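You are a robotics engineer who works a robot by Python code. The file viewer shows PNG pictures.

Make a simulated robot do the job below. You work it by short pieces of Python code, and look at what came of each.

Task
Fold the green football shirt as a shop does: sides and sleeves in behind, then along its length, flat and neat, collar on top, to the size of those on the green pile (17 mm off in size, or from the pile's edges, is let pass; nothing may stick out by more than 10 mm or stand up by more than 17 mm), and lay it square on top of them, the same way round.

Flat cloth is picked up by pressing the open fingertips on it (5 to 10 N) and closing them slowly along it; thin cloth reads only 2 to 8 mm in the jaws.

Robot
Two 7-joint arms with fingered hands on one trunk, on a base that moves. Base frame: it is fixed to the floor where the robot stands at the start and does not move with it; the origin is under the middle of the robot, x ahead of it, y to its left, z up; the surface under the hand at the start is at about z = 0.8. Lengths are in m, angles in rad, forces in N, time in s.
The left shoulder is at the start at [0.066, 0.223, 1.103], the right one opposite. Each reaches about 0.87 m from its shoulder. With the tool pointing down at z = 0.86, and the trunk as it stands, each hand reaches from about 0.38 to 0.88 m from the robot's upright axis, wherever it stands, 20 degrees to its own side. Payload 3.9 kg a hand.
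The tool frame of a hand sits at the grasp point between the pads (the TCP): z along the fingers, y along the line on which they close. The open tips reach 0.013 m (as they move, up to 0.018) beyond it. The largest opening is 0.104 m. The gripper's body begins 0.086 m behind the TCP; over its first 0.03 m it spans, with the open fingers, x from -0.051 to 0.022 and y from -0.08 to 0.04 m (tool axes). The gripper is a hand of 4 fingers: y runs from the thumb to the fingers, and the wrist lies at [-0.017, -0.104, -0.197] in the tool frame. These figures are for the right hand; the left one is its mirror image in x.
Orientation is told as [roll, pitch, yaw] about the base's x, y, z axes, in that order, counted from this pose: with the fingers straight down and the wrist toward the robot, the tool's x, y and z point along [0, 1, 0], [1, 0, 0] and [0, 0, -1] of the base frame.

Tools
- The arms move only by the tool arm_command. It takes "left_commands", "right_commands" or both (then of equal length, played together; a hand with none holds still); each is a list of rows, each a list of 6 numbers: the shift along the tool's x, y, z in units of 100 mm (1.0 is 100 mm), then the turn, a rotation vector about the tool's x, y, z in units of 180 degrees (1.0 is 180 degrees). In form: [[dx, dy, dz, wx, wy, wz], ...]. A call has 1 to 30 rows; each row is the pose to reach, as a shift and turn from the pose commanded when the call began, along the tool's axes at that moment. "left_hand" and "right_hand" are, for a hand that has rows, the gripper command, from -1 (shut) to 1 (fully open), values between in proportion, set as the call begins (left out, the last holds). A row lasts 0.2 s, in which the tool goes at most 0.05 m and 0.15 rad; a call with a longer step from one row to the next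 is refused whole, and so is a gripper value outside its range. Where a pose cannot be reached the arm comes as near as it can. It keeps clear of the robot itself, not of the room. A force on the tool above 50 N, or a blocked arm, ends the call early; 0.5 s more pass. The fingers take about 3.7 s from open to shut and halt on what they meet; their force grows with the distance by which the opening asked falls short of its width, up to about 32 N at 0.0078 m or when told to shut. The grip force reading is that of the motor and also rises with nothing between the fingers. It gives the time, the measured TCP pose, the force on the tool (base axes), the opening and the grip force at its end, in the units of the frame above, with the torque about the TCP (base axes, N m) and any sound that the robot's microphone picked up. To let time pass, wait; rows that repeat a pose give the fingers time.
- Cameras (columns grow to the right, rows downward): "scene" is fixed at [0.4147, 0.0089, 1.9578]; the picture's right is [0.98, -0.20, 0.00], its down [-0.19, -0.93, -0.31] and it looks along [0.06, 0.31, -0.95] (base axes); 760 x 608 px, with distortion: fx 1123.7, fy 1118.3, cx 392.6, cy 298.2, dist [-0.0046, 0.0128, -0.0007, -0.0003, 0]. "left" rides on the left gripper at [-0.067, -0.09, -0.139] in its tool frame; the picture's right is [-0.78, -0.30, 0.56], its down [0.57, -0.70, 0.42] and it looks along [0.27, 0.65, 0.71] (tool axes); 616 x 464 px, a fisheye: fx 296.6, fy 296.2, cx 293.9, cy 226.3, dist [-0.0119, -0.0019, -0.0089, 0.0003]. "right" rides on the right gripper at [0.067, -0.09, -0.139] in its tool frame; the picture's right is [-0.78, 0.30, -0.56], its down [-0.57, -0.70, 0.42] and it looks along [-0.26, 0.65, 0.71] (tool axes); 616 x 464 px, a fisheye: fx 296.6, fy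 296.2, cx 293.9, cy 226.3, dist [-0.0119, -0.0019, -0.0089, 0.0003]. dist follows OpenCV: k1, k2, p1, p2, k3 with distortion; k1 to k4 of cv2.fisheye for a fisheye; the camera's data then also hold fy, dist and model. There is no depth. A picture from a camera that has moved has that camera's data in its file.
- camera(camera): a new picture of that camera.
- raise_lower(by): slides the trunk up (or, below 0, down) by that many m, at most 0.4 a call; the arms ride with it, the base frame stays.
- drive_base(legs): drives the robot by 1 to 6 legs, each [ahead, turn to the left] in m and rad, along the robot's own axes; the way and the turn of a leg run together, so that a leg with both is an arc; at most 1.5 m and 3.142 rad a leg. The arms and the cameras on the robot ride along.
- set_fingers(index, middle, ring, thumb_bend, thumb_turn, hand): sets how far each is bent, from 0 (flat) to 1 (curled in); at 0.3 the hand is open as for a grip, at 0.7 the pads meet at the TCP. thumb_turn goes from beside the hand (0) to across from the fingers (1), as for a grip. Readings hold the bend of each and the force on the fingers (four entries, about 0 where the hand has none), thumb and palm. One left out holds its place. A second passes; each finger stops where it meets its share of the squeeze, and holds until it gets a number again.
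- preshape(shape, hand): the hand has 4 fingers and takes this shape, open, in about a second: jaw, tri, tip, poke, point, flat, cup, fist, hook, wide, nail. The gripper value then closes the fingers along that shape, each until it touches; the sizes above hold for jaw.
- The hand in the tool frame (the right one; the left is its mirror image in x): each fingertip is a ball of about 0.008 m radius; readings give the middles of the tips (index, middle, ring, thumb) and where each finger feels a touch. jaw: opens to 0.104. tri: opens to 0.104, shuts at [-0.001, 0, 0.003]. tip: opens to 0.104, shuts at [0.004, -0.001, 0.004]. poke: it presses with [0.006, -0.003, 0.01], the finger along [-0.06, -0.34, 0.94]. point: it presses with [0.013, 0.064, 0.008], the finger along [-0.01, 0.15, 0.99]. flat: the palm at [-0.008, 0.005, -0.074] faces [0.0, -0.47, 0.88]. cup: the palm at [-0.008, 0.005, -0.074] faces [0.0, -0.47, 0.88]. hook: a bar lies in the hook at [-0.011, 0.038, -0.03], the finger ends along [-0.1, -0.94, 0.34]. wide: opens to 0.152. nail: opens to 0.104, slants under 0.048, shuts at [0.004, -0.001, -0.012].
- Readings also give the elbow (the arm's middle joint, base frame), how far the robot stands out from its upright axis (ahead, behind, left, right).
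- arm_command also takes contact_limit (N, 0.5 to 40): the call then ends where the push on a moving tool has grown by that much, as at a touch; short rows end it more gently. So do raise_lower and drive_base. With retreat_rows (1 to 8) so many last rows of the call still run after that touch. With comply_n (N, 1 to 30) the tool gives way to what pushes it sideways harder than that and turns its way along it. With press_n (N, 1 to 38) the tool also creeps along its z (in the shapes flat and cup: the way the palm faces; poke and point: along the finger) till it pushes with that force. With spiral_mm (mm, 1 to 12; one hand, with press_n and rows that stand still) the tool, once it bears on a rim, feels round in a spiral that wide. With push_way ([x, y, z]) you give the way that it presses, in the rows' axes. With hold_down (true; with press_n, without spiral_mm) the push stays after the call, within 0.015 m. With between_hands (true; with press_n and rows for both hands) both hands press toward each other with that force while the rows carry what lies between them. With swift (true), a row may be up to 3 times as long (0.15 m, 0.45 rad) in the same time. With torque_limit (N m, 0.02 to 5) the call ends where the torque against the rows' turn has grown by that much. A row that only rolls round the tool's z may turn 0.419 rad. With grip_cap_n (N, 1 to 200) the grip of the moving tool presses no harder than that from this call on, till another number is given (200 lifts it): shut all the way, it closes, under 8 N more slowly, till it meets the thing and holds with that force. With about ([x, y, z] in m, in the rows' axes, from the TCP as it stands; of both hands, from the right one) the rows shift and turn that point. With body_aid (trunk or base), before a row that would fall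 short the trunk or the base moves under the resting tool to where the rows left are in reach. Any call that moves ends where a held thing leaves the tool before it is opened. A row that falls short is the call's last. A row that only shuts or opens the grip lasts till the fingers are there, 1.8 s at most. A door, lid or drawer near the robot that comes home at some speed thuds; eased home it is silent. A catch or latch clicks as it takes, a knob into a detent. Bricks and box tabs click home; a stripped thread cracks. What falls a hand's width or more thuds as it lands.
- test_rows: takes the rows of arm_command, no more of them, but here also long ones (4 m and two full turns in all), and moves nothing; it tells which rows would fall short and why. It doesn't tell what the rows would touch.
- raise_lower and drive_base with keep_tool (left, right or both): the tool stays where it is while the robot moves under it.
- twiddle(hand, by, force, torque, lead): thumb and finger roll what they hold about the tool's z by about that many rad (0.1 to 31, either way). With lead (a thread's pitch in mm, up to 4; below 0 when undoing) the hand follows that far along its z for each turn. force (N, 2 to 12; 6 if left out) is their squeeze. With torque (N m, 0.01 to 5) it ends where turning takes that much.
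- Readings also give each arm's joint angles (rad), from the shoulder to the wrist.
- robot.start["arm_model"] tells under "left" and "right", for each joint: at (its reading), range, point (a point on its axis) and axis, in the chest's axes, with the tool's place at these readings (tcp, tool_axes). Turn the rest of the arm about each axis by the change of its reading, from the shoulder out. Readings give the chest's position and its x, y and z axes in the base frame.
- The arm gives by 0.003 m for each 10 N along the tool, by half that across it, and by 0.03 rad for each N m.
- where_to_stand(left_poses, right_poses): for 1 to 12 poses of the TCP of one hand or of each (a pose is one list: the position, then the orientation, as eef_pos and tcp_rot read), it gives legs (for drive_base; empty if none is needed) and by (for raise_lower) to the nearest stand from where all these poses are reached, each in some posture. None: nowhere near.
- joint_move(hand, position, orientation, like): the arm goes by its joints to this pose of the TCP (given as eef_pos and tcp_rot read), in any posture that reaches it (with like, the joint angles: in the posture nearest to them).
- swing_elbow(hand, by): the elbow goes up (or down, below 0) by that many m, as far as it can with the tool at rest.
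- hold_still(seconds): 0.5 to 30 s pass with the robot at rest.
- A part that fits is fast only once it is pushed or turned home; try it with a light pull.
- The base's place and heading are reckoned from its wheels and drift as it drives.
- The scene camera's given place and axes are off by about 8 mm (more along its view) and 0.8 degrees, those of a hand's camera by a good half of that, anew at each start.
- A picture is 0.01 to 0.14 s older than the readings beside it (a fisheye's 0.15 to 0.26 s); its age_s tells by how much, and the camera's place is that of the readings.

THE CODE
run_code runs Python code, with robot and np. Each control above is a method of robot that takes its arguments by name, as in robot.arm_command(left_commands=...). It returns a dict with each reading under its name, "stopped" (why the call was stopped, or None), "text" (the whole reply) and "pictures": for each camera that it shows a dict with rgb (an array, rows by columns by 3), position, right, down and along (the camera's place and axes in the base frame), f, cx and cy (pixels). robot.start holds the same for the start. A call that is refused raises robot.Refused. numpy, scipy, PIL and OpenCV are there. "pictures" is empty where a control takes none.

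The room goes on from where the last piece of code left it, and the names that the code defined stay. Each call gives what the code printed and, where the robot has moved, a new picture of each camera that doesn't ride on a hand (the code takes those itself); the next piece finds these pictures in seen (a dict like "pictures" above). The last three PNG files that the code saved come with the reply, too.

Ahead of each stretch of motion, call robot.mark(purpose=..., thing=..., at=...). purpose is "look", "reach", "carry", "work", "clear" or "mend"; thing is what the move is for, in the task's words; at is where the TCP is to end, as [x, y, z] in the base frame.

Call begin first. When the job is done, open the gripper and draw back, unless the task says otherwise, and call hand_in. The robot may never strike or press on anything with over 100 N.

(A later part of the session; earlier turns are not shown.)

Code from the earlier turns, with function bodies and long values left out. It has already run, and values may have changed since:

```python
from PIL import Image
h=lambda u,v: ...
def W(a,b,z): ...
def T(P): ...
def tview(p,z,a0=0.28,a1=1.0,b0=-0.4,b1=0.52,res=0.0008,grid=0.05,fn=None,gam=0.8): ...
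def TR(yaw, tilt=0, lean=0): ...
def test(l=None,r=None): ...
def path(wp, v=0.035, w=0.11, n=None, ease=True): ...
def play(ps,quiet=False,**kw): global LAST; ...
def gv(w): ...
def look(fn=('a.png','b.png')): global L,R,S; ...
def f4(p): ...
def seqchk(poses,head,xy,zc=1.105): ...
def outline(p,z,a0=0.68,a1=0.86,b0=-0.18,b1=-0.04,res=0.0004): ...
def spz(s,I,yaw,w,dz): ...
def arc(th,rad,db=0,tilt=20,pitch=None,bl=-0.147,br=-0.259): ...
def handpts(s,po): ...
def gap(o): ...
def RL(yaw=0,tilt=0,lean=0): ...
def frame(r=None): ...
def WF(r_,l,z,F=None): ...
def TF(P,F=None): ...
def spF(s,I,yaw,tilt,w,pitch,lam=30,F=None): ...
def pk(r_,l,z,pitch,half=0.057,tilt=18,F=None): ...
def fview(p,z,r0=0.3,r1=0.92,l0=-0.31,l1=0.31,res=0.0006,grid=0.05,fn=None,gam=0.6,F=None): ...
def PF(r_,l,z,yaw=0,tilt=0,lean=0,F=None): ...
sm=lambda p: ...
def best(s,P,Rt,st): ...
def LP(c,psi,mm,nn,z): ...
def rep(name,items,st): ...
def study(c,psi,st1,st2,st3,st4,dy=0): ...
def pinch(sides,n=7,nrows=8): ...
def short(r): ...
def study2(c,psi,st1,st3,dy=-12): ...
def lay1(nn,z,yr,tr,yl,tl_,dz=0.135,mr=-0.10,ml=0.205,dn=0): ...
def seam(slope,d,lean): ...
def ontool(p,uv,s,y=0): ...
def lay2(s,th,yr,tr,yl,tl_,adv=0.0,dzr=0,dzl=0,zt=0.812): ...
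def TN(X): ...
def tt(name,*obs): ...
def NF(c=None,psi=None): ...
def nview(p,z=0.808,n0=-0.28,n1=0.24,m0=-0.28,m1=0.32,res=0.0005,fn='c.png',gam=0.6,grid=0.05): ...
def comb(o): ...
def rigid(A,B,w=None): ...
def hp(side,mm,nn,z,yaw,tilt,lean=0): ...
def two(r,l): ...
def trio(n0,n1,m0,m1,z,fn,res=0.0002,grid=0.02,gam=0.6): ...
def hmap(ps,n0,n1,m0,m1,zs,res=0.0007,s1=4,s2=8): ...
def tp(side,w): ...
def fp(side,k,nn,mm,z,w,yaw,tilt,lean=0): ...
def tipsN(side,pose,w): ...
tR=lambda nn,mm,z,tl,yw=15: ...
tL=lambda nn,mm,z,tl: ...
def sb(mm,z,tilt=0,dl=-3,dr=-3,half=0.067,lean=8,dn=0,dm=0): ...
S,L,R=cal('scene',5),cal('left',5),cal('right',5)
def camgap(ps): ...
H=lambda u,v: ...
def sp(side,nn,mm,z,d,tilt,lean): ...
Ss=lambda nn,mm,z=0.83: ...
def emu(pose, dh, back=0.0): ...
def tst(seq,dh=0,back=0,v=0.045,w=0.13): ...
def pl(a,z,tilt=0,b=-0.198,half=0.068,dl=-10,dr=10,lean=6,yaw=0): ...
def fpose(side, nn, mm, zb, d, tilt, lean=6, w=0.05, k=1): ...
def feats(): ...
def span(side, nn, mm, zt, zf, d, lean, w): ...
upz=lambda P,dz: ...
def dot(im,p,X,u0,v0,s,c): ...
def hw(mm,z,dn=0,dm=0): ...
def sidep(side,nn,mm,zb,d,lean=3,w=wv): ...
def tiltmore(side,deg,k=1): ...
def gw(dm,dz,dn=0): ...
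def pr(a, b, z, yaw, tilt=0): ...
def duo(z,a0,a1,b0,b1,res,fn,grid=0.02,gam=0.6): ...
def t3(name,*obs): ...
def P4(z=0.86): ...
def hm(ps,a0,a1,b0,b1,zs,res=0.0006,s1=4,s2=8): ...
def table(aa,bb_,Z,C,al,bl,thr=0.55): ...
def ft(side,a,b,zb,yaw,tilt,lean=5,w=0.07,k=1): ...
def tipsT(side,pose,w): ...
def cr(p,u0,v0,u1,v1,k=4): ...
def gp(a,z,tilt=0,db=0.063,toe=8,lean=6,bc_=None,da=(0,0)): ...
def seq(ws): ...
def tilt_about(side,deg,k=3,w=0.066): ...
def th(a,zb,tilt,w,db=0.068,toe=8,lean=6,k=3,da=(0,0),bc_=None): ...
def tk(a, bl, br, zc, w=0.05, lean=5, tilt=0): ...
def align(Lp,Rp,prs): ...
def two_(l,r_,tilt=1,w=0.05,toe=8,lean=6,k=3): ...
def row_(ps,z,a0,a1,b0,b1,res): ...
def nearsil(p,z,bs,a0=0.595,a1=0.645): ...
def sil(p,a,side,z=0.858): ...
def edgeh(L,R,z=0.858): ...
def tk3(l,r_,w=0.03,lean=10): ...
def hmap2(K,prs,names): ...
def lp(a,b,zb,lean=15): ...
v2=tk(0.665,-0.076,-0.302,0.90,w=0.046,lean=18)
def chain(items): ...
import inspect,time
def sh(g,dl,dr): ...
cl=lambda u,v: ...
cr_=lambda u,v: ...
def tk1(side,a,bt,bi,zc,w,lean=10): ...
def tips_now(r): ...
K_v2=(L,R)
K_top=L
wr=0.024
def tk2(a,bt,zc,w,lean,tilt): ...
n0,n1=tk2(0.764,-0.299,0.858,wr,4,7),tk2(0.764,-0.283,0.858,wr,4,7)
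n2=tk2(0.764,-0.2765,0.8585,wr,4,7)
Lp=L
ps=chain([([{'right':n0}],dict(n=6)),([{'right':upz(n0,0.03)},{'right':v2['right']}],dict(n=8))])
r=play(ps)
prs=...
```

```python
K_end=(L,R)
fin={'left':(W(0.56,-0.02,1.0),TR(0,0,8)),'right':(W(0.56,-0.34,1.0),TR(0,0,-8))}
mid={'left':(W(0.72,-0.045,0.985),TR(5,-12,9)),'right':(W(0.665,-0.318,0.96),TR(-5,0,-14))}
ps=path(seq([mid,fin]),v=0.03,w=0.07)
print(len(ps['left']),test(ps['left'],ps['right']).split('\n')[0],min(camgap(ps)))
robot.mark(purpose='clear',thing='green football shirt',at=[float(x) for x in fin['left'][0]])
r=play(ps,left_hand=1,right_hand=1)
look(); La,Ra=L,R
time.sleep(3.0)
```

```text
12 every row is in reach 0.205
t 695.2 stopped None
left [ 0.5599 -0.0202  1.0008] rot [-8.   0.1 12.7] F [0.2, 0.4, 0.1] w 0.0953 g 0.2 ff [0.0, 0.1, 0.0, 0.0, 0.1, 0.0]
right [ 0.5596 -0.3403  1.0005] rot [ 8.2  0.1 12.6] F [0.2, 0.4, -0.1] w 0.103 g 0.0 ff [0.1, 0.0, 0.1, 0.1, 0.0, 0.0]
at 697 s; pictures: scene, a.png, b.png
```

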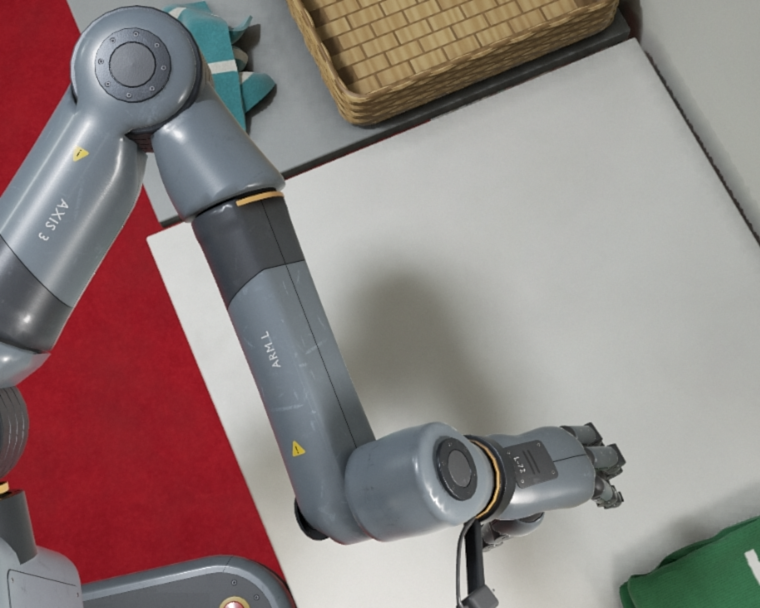

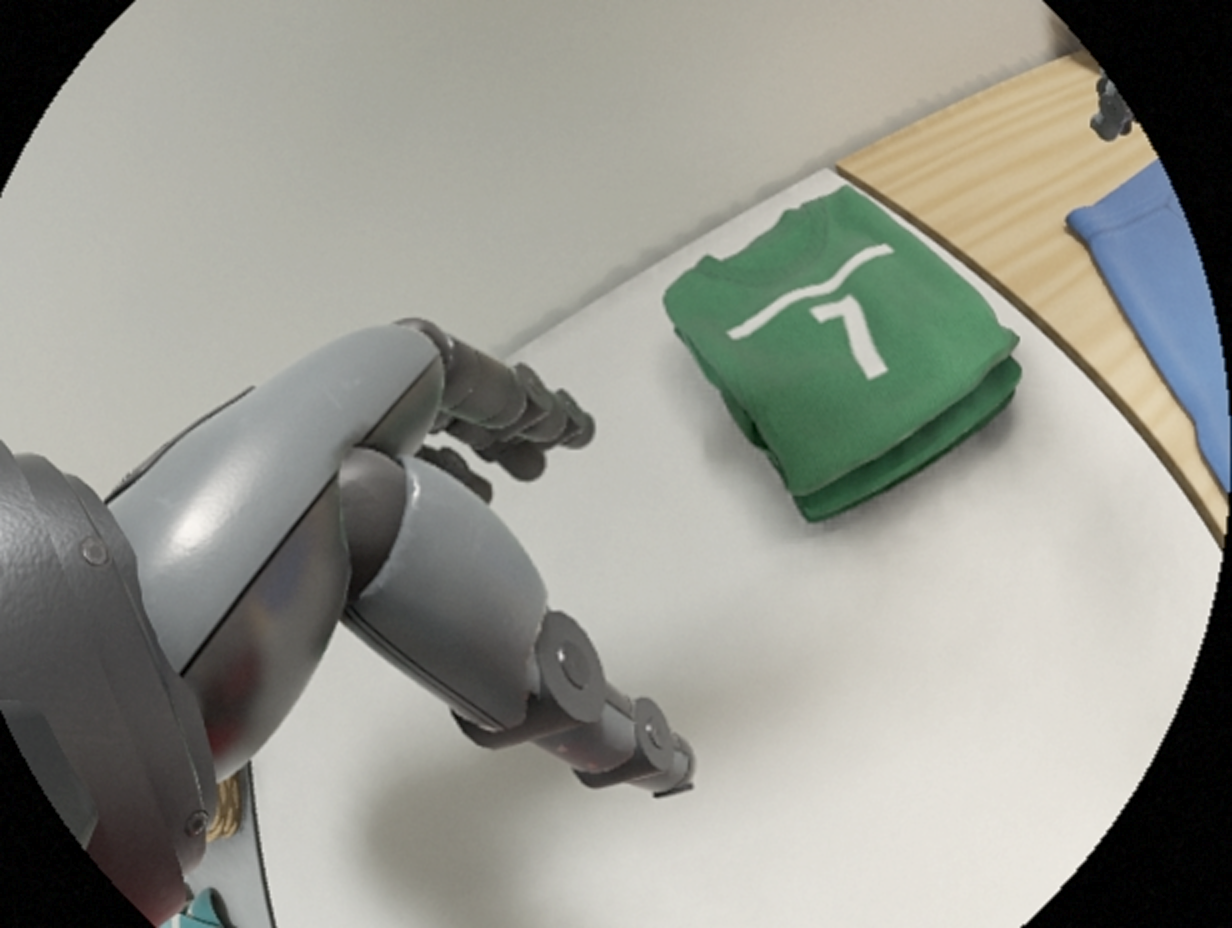

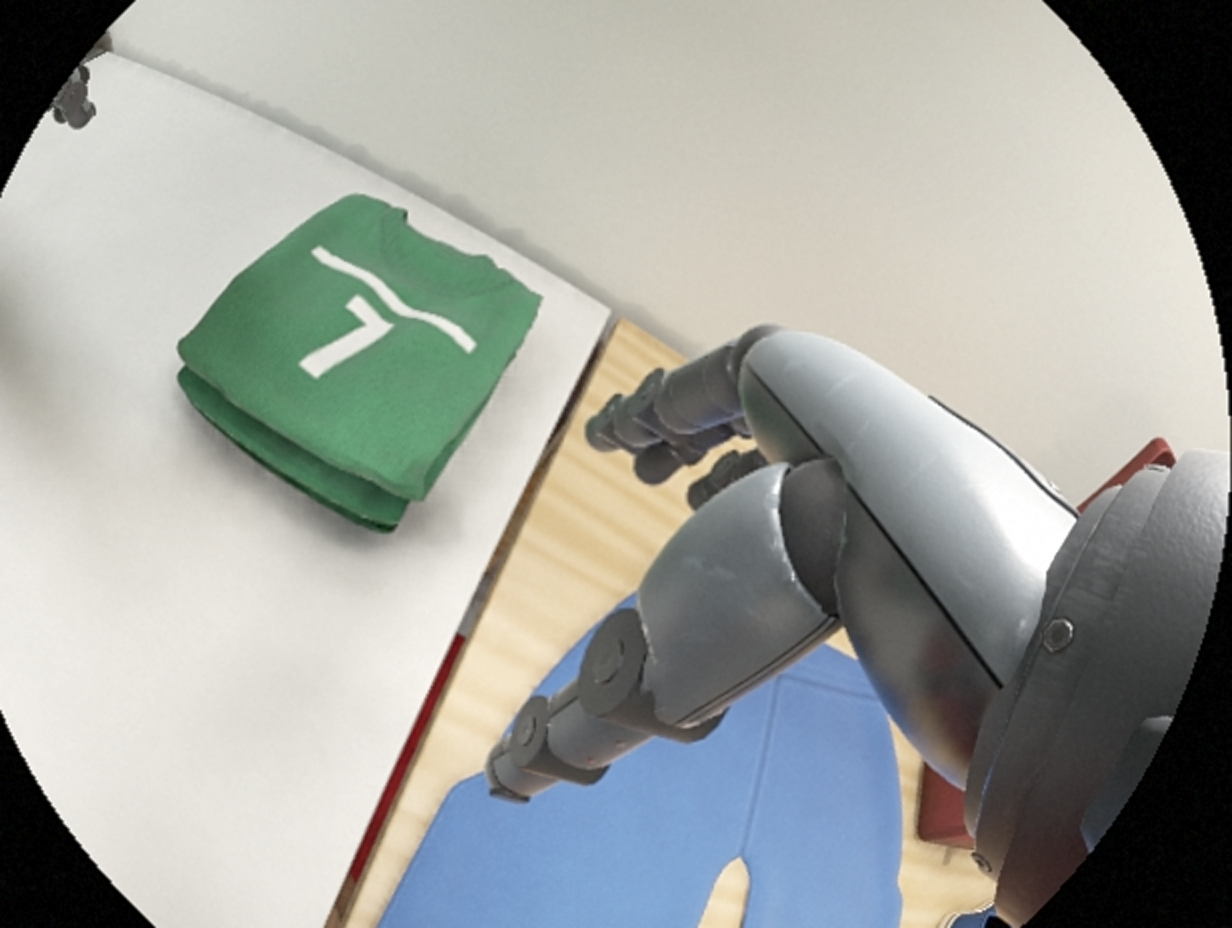

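```python
time.sleep(3.0)
look(); P4(0.86)
for a in np.arange(0.64,0.82,0.02): print('%.2f L %.4f -> %.4f   R %.4f -> %.4f'%(a,sil(La,a,'l'),sil(L,a,'l'),sil(Ra,a,'r'),sil(R,a,'r')))
print(T(L['position']).round(3),T(R['position']).round(3))
Image.fromarray(np.hstack([robot.start['pictures']['scene']['rgb'],S['rgb']])).save('b.png')
```

```text
0.64 L -0.0990 -> -0.0990   R -0.2800 -> -0.2800
0.66 L -0.0976 -> -0.0974   R -0.2804 -> -0.2802
0.68 L -0.0944 -> -0.0944   R -0.2810 -> -0.2810
0.70 L -0.0952 -> -0.0950   R -0.2814 -> -0.2814
0.72 L -0.0954 -> -0.0952   R -0.2814 -> -0.2814
0.74 L -0.0946 -> -0.0946   R -0.2802 -> -0.2802
0.76 L -0.0960 -> -0.0960   R -0.2798 -> -0.2798
0.78 L -0.0946 -> -0.0944   R -0.2798 -> -0.2798
0.80 L -0.0980 -> -0.0976   R -0.2786 -> -0.2786
[ 0.475 -0.068  1.15 ] [ 0.474 -0.292  1.149]
at 701 s; pictures: a.png, c.png, b.png
```

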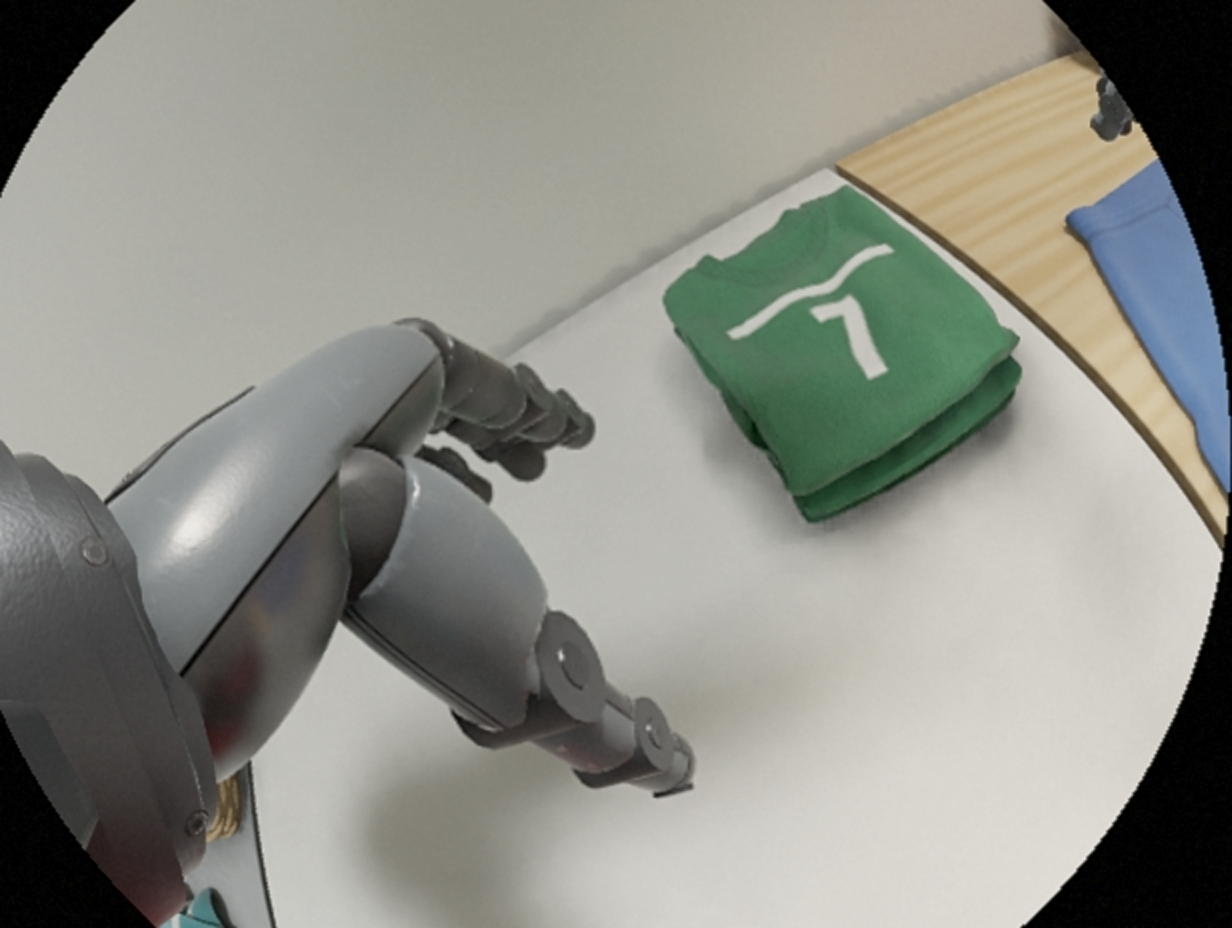

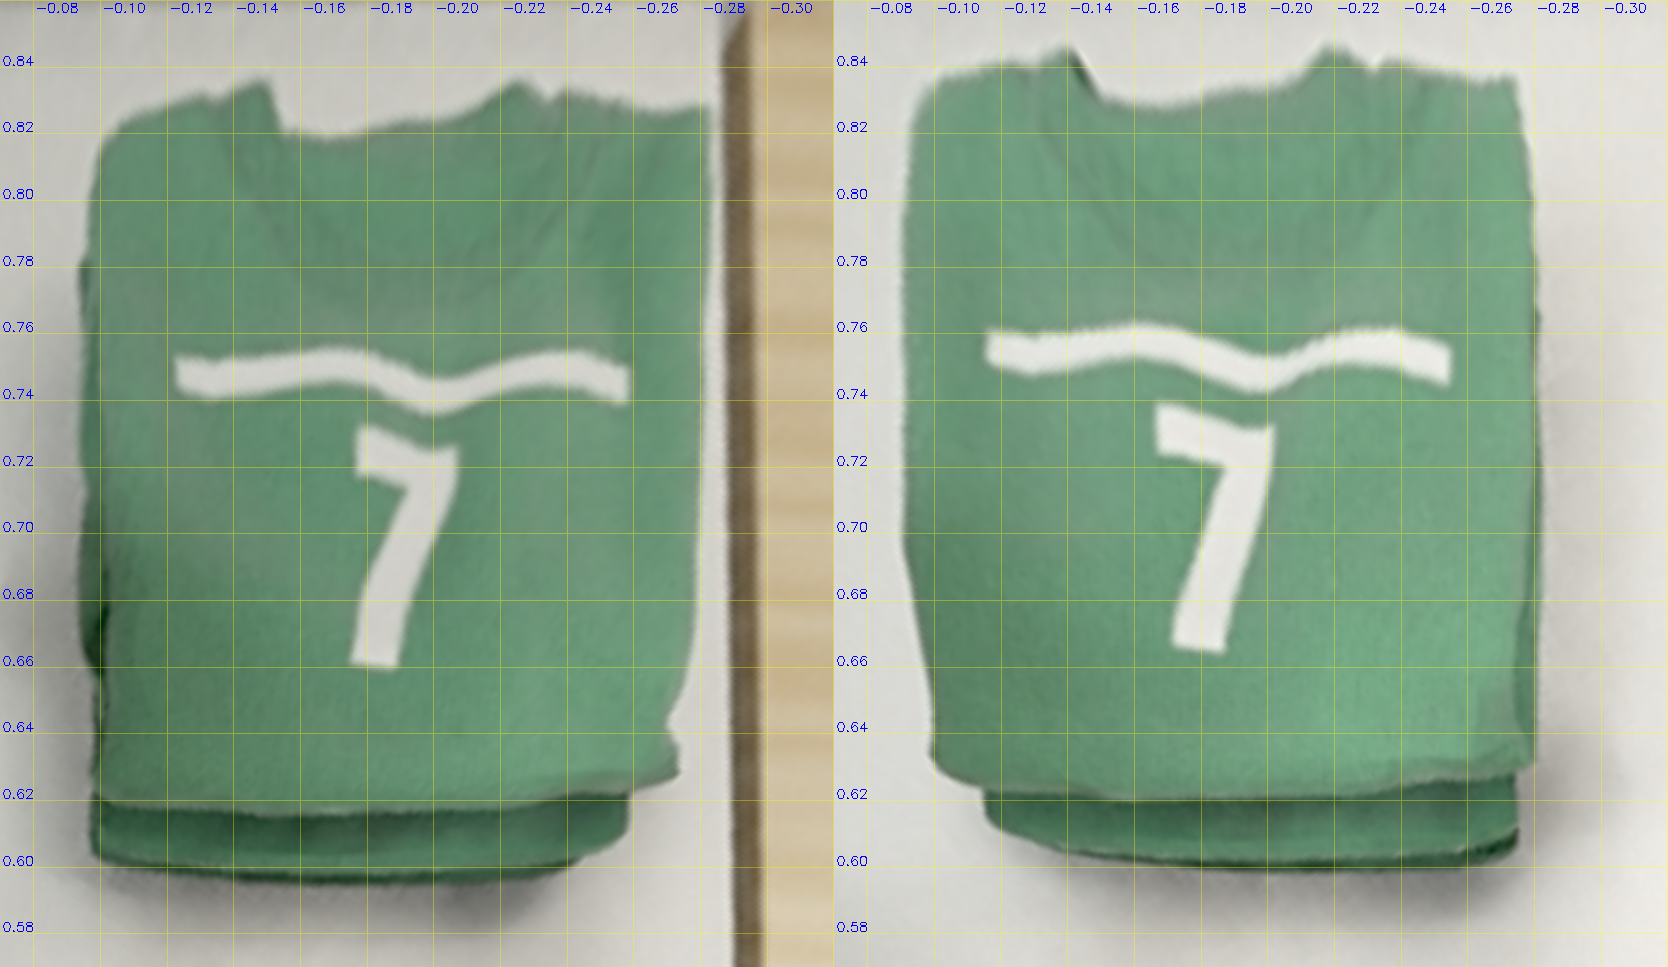

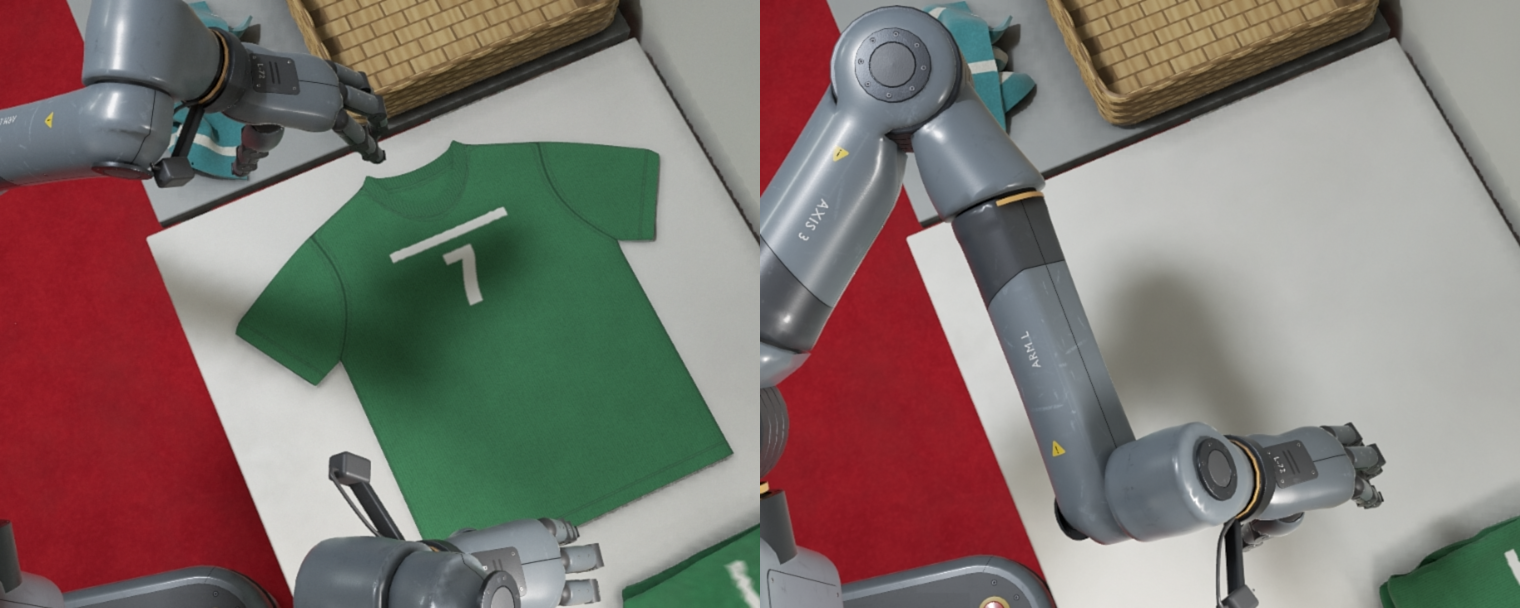

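Request:
hand_in()

```text
Handed in.
```

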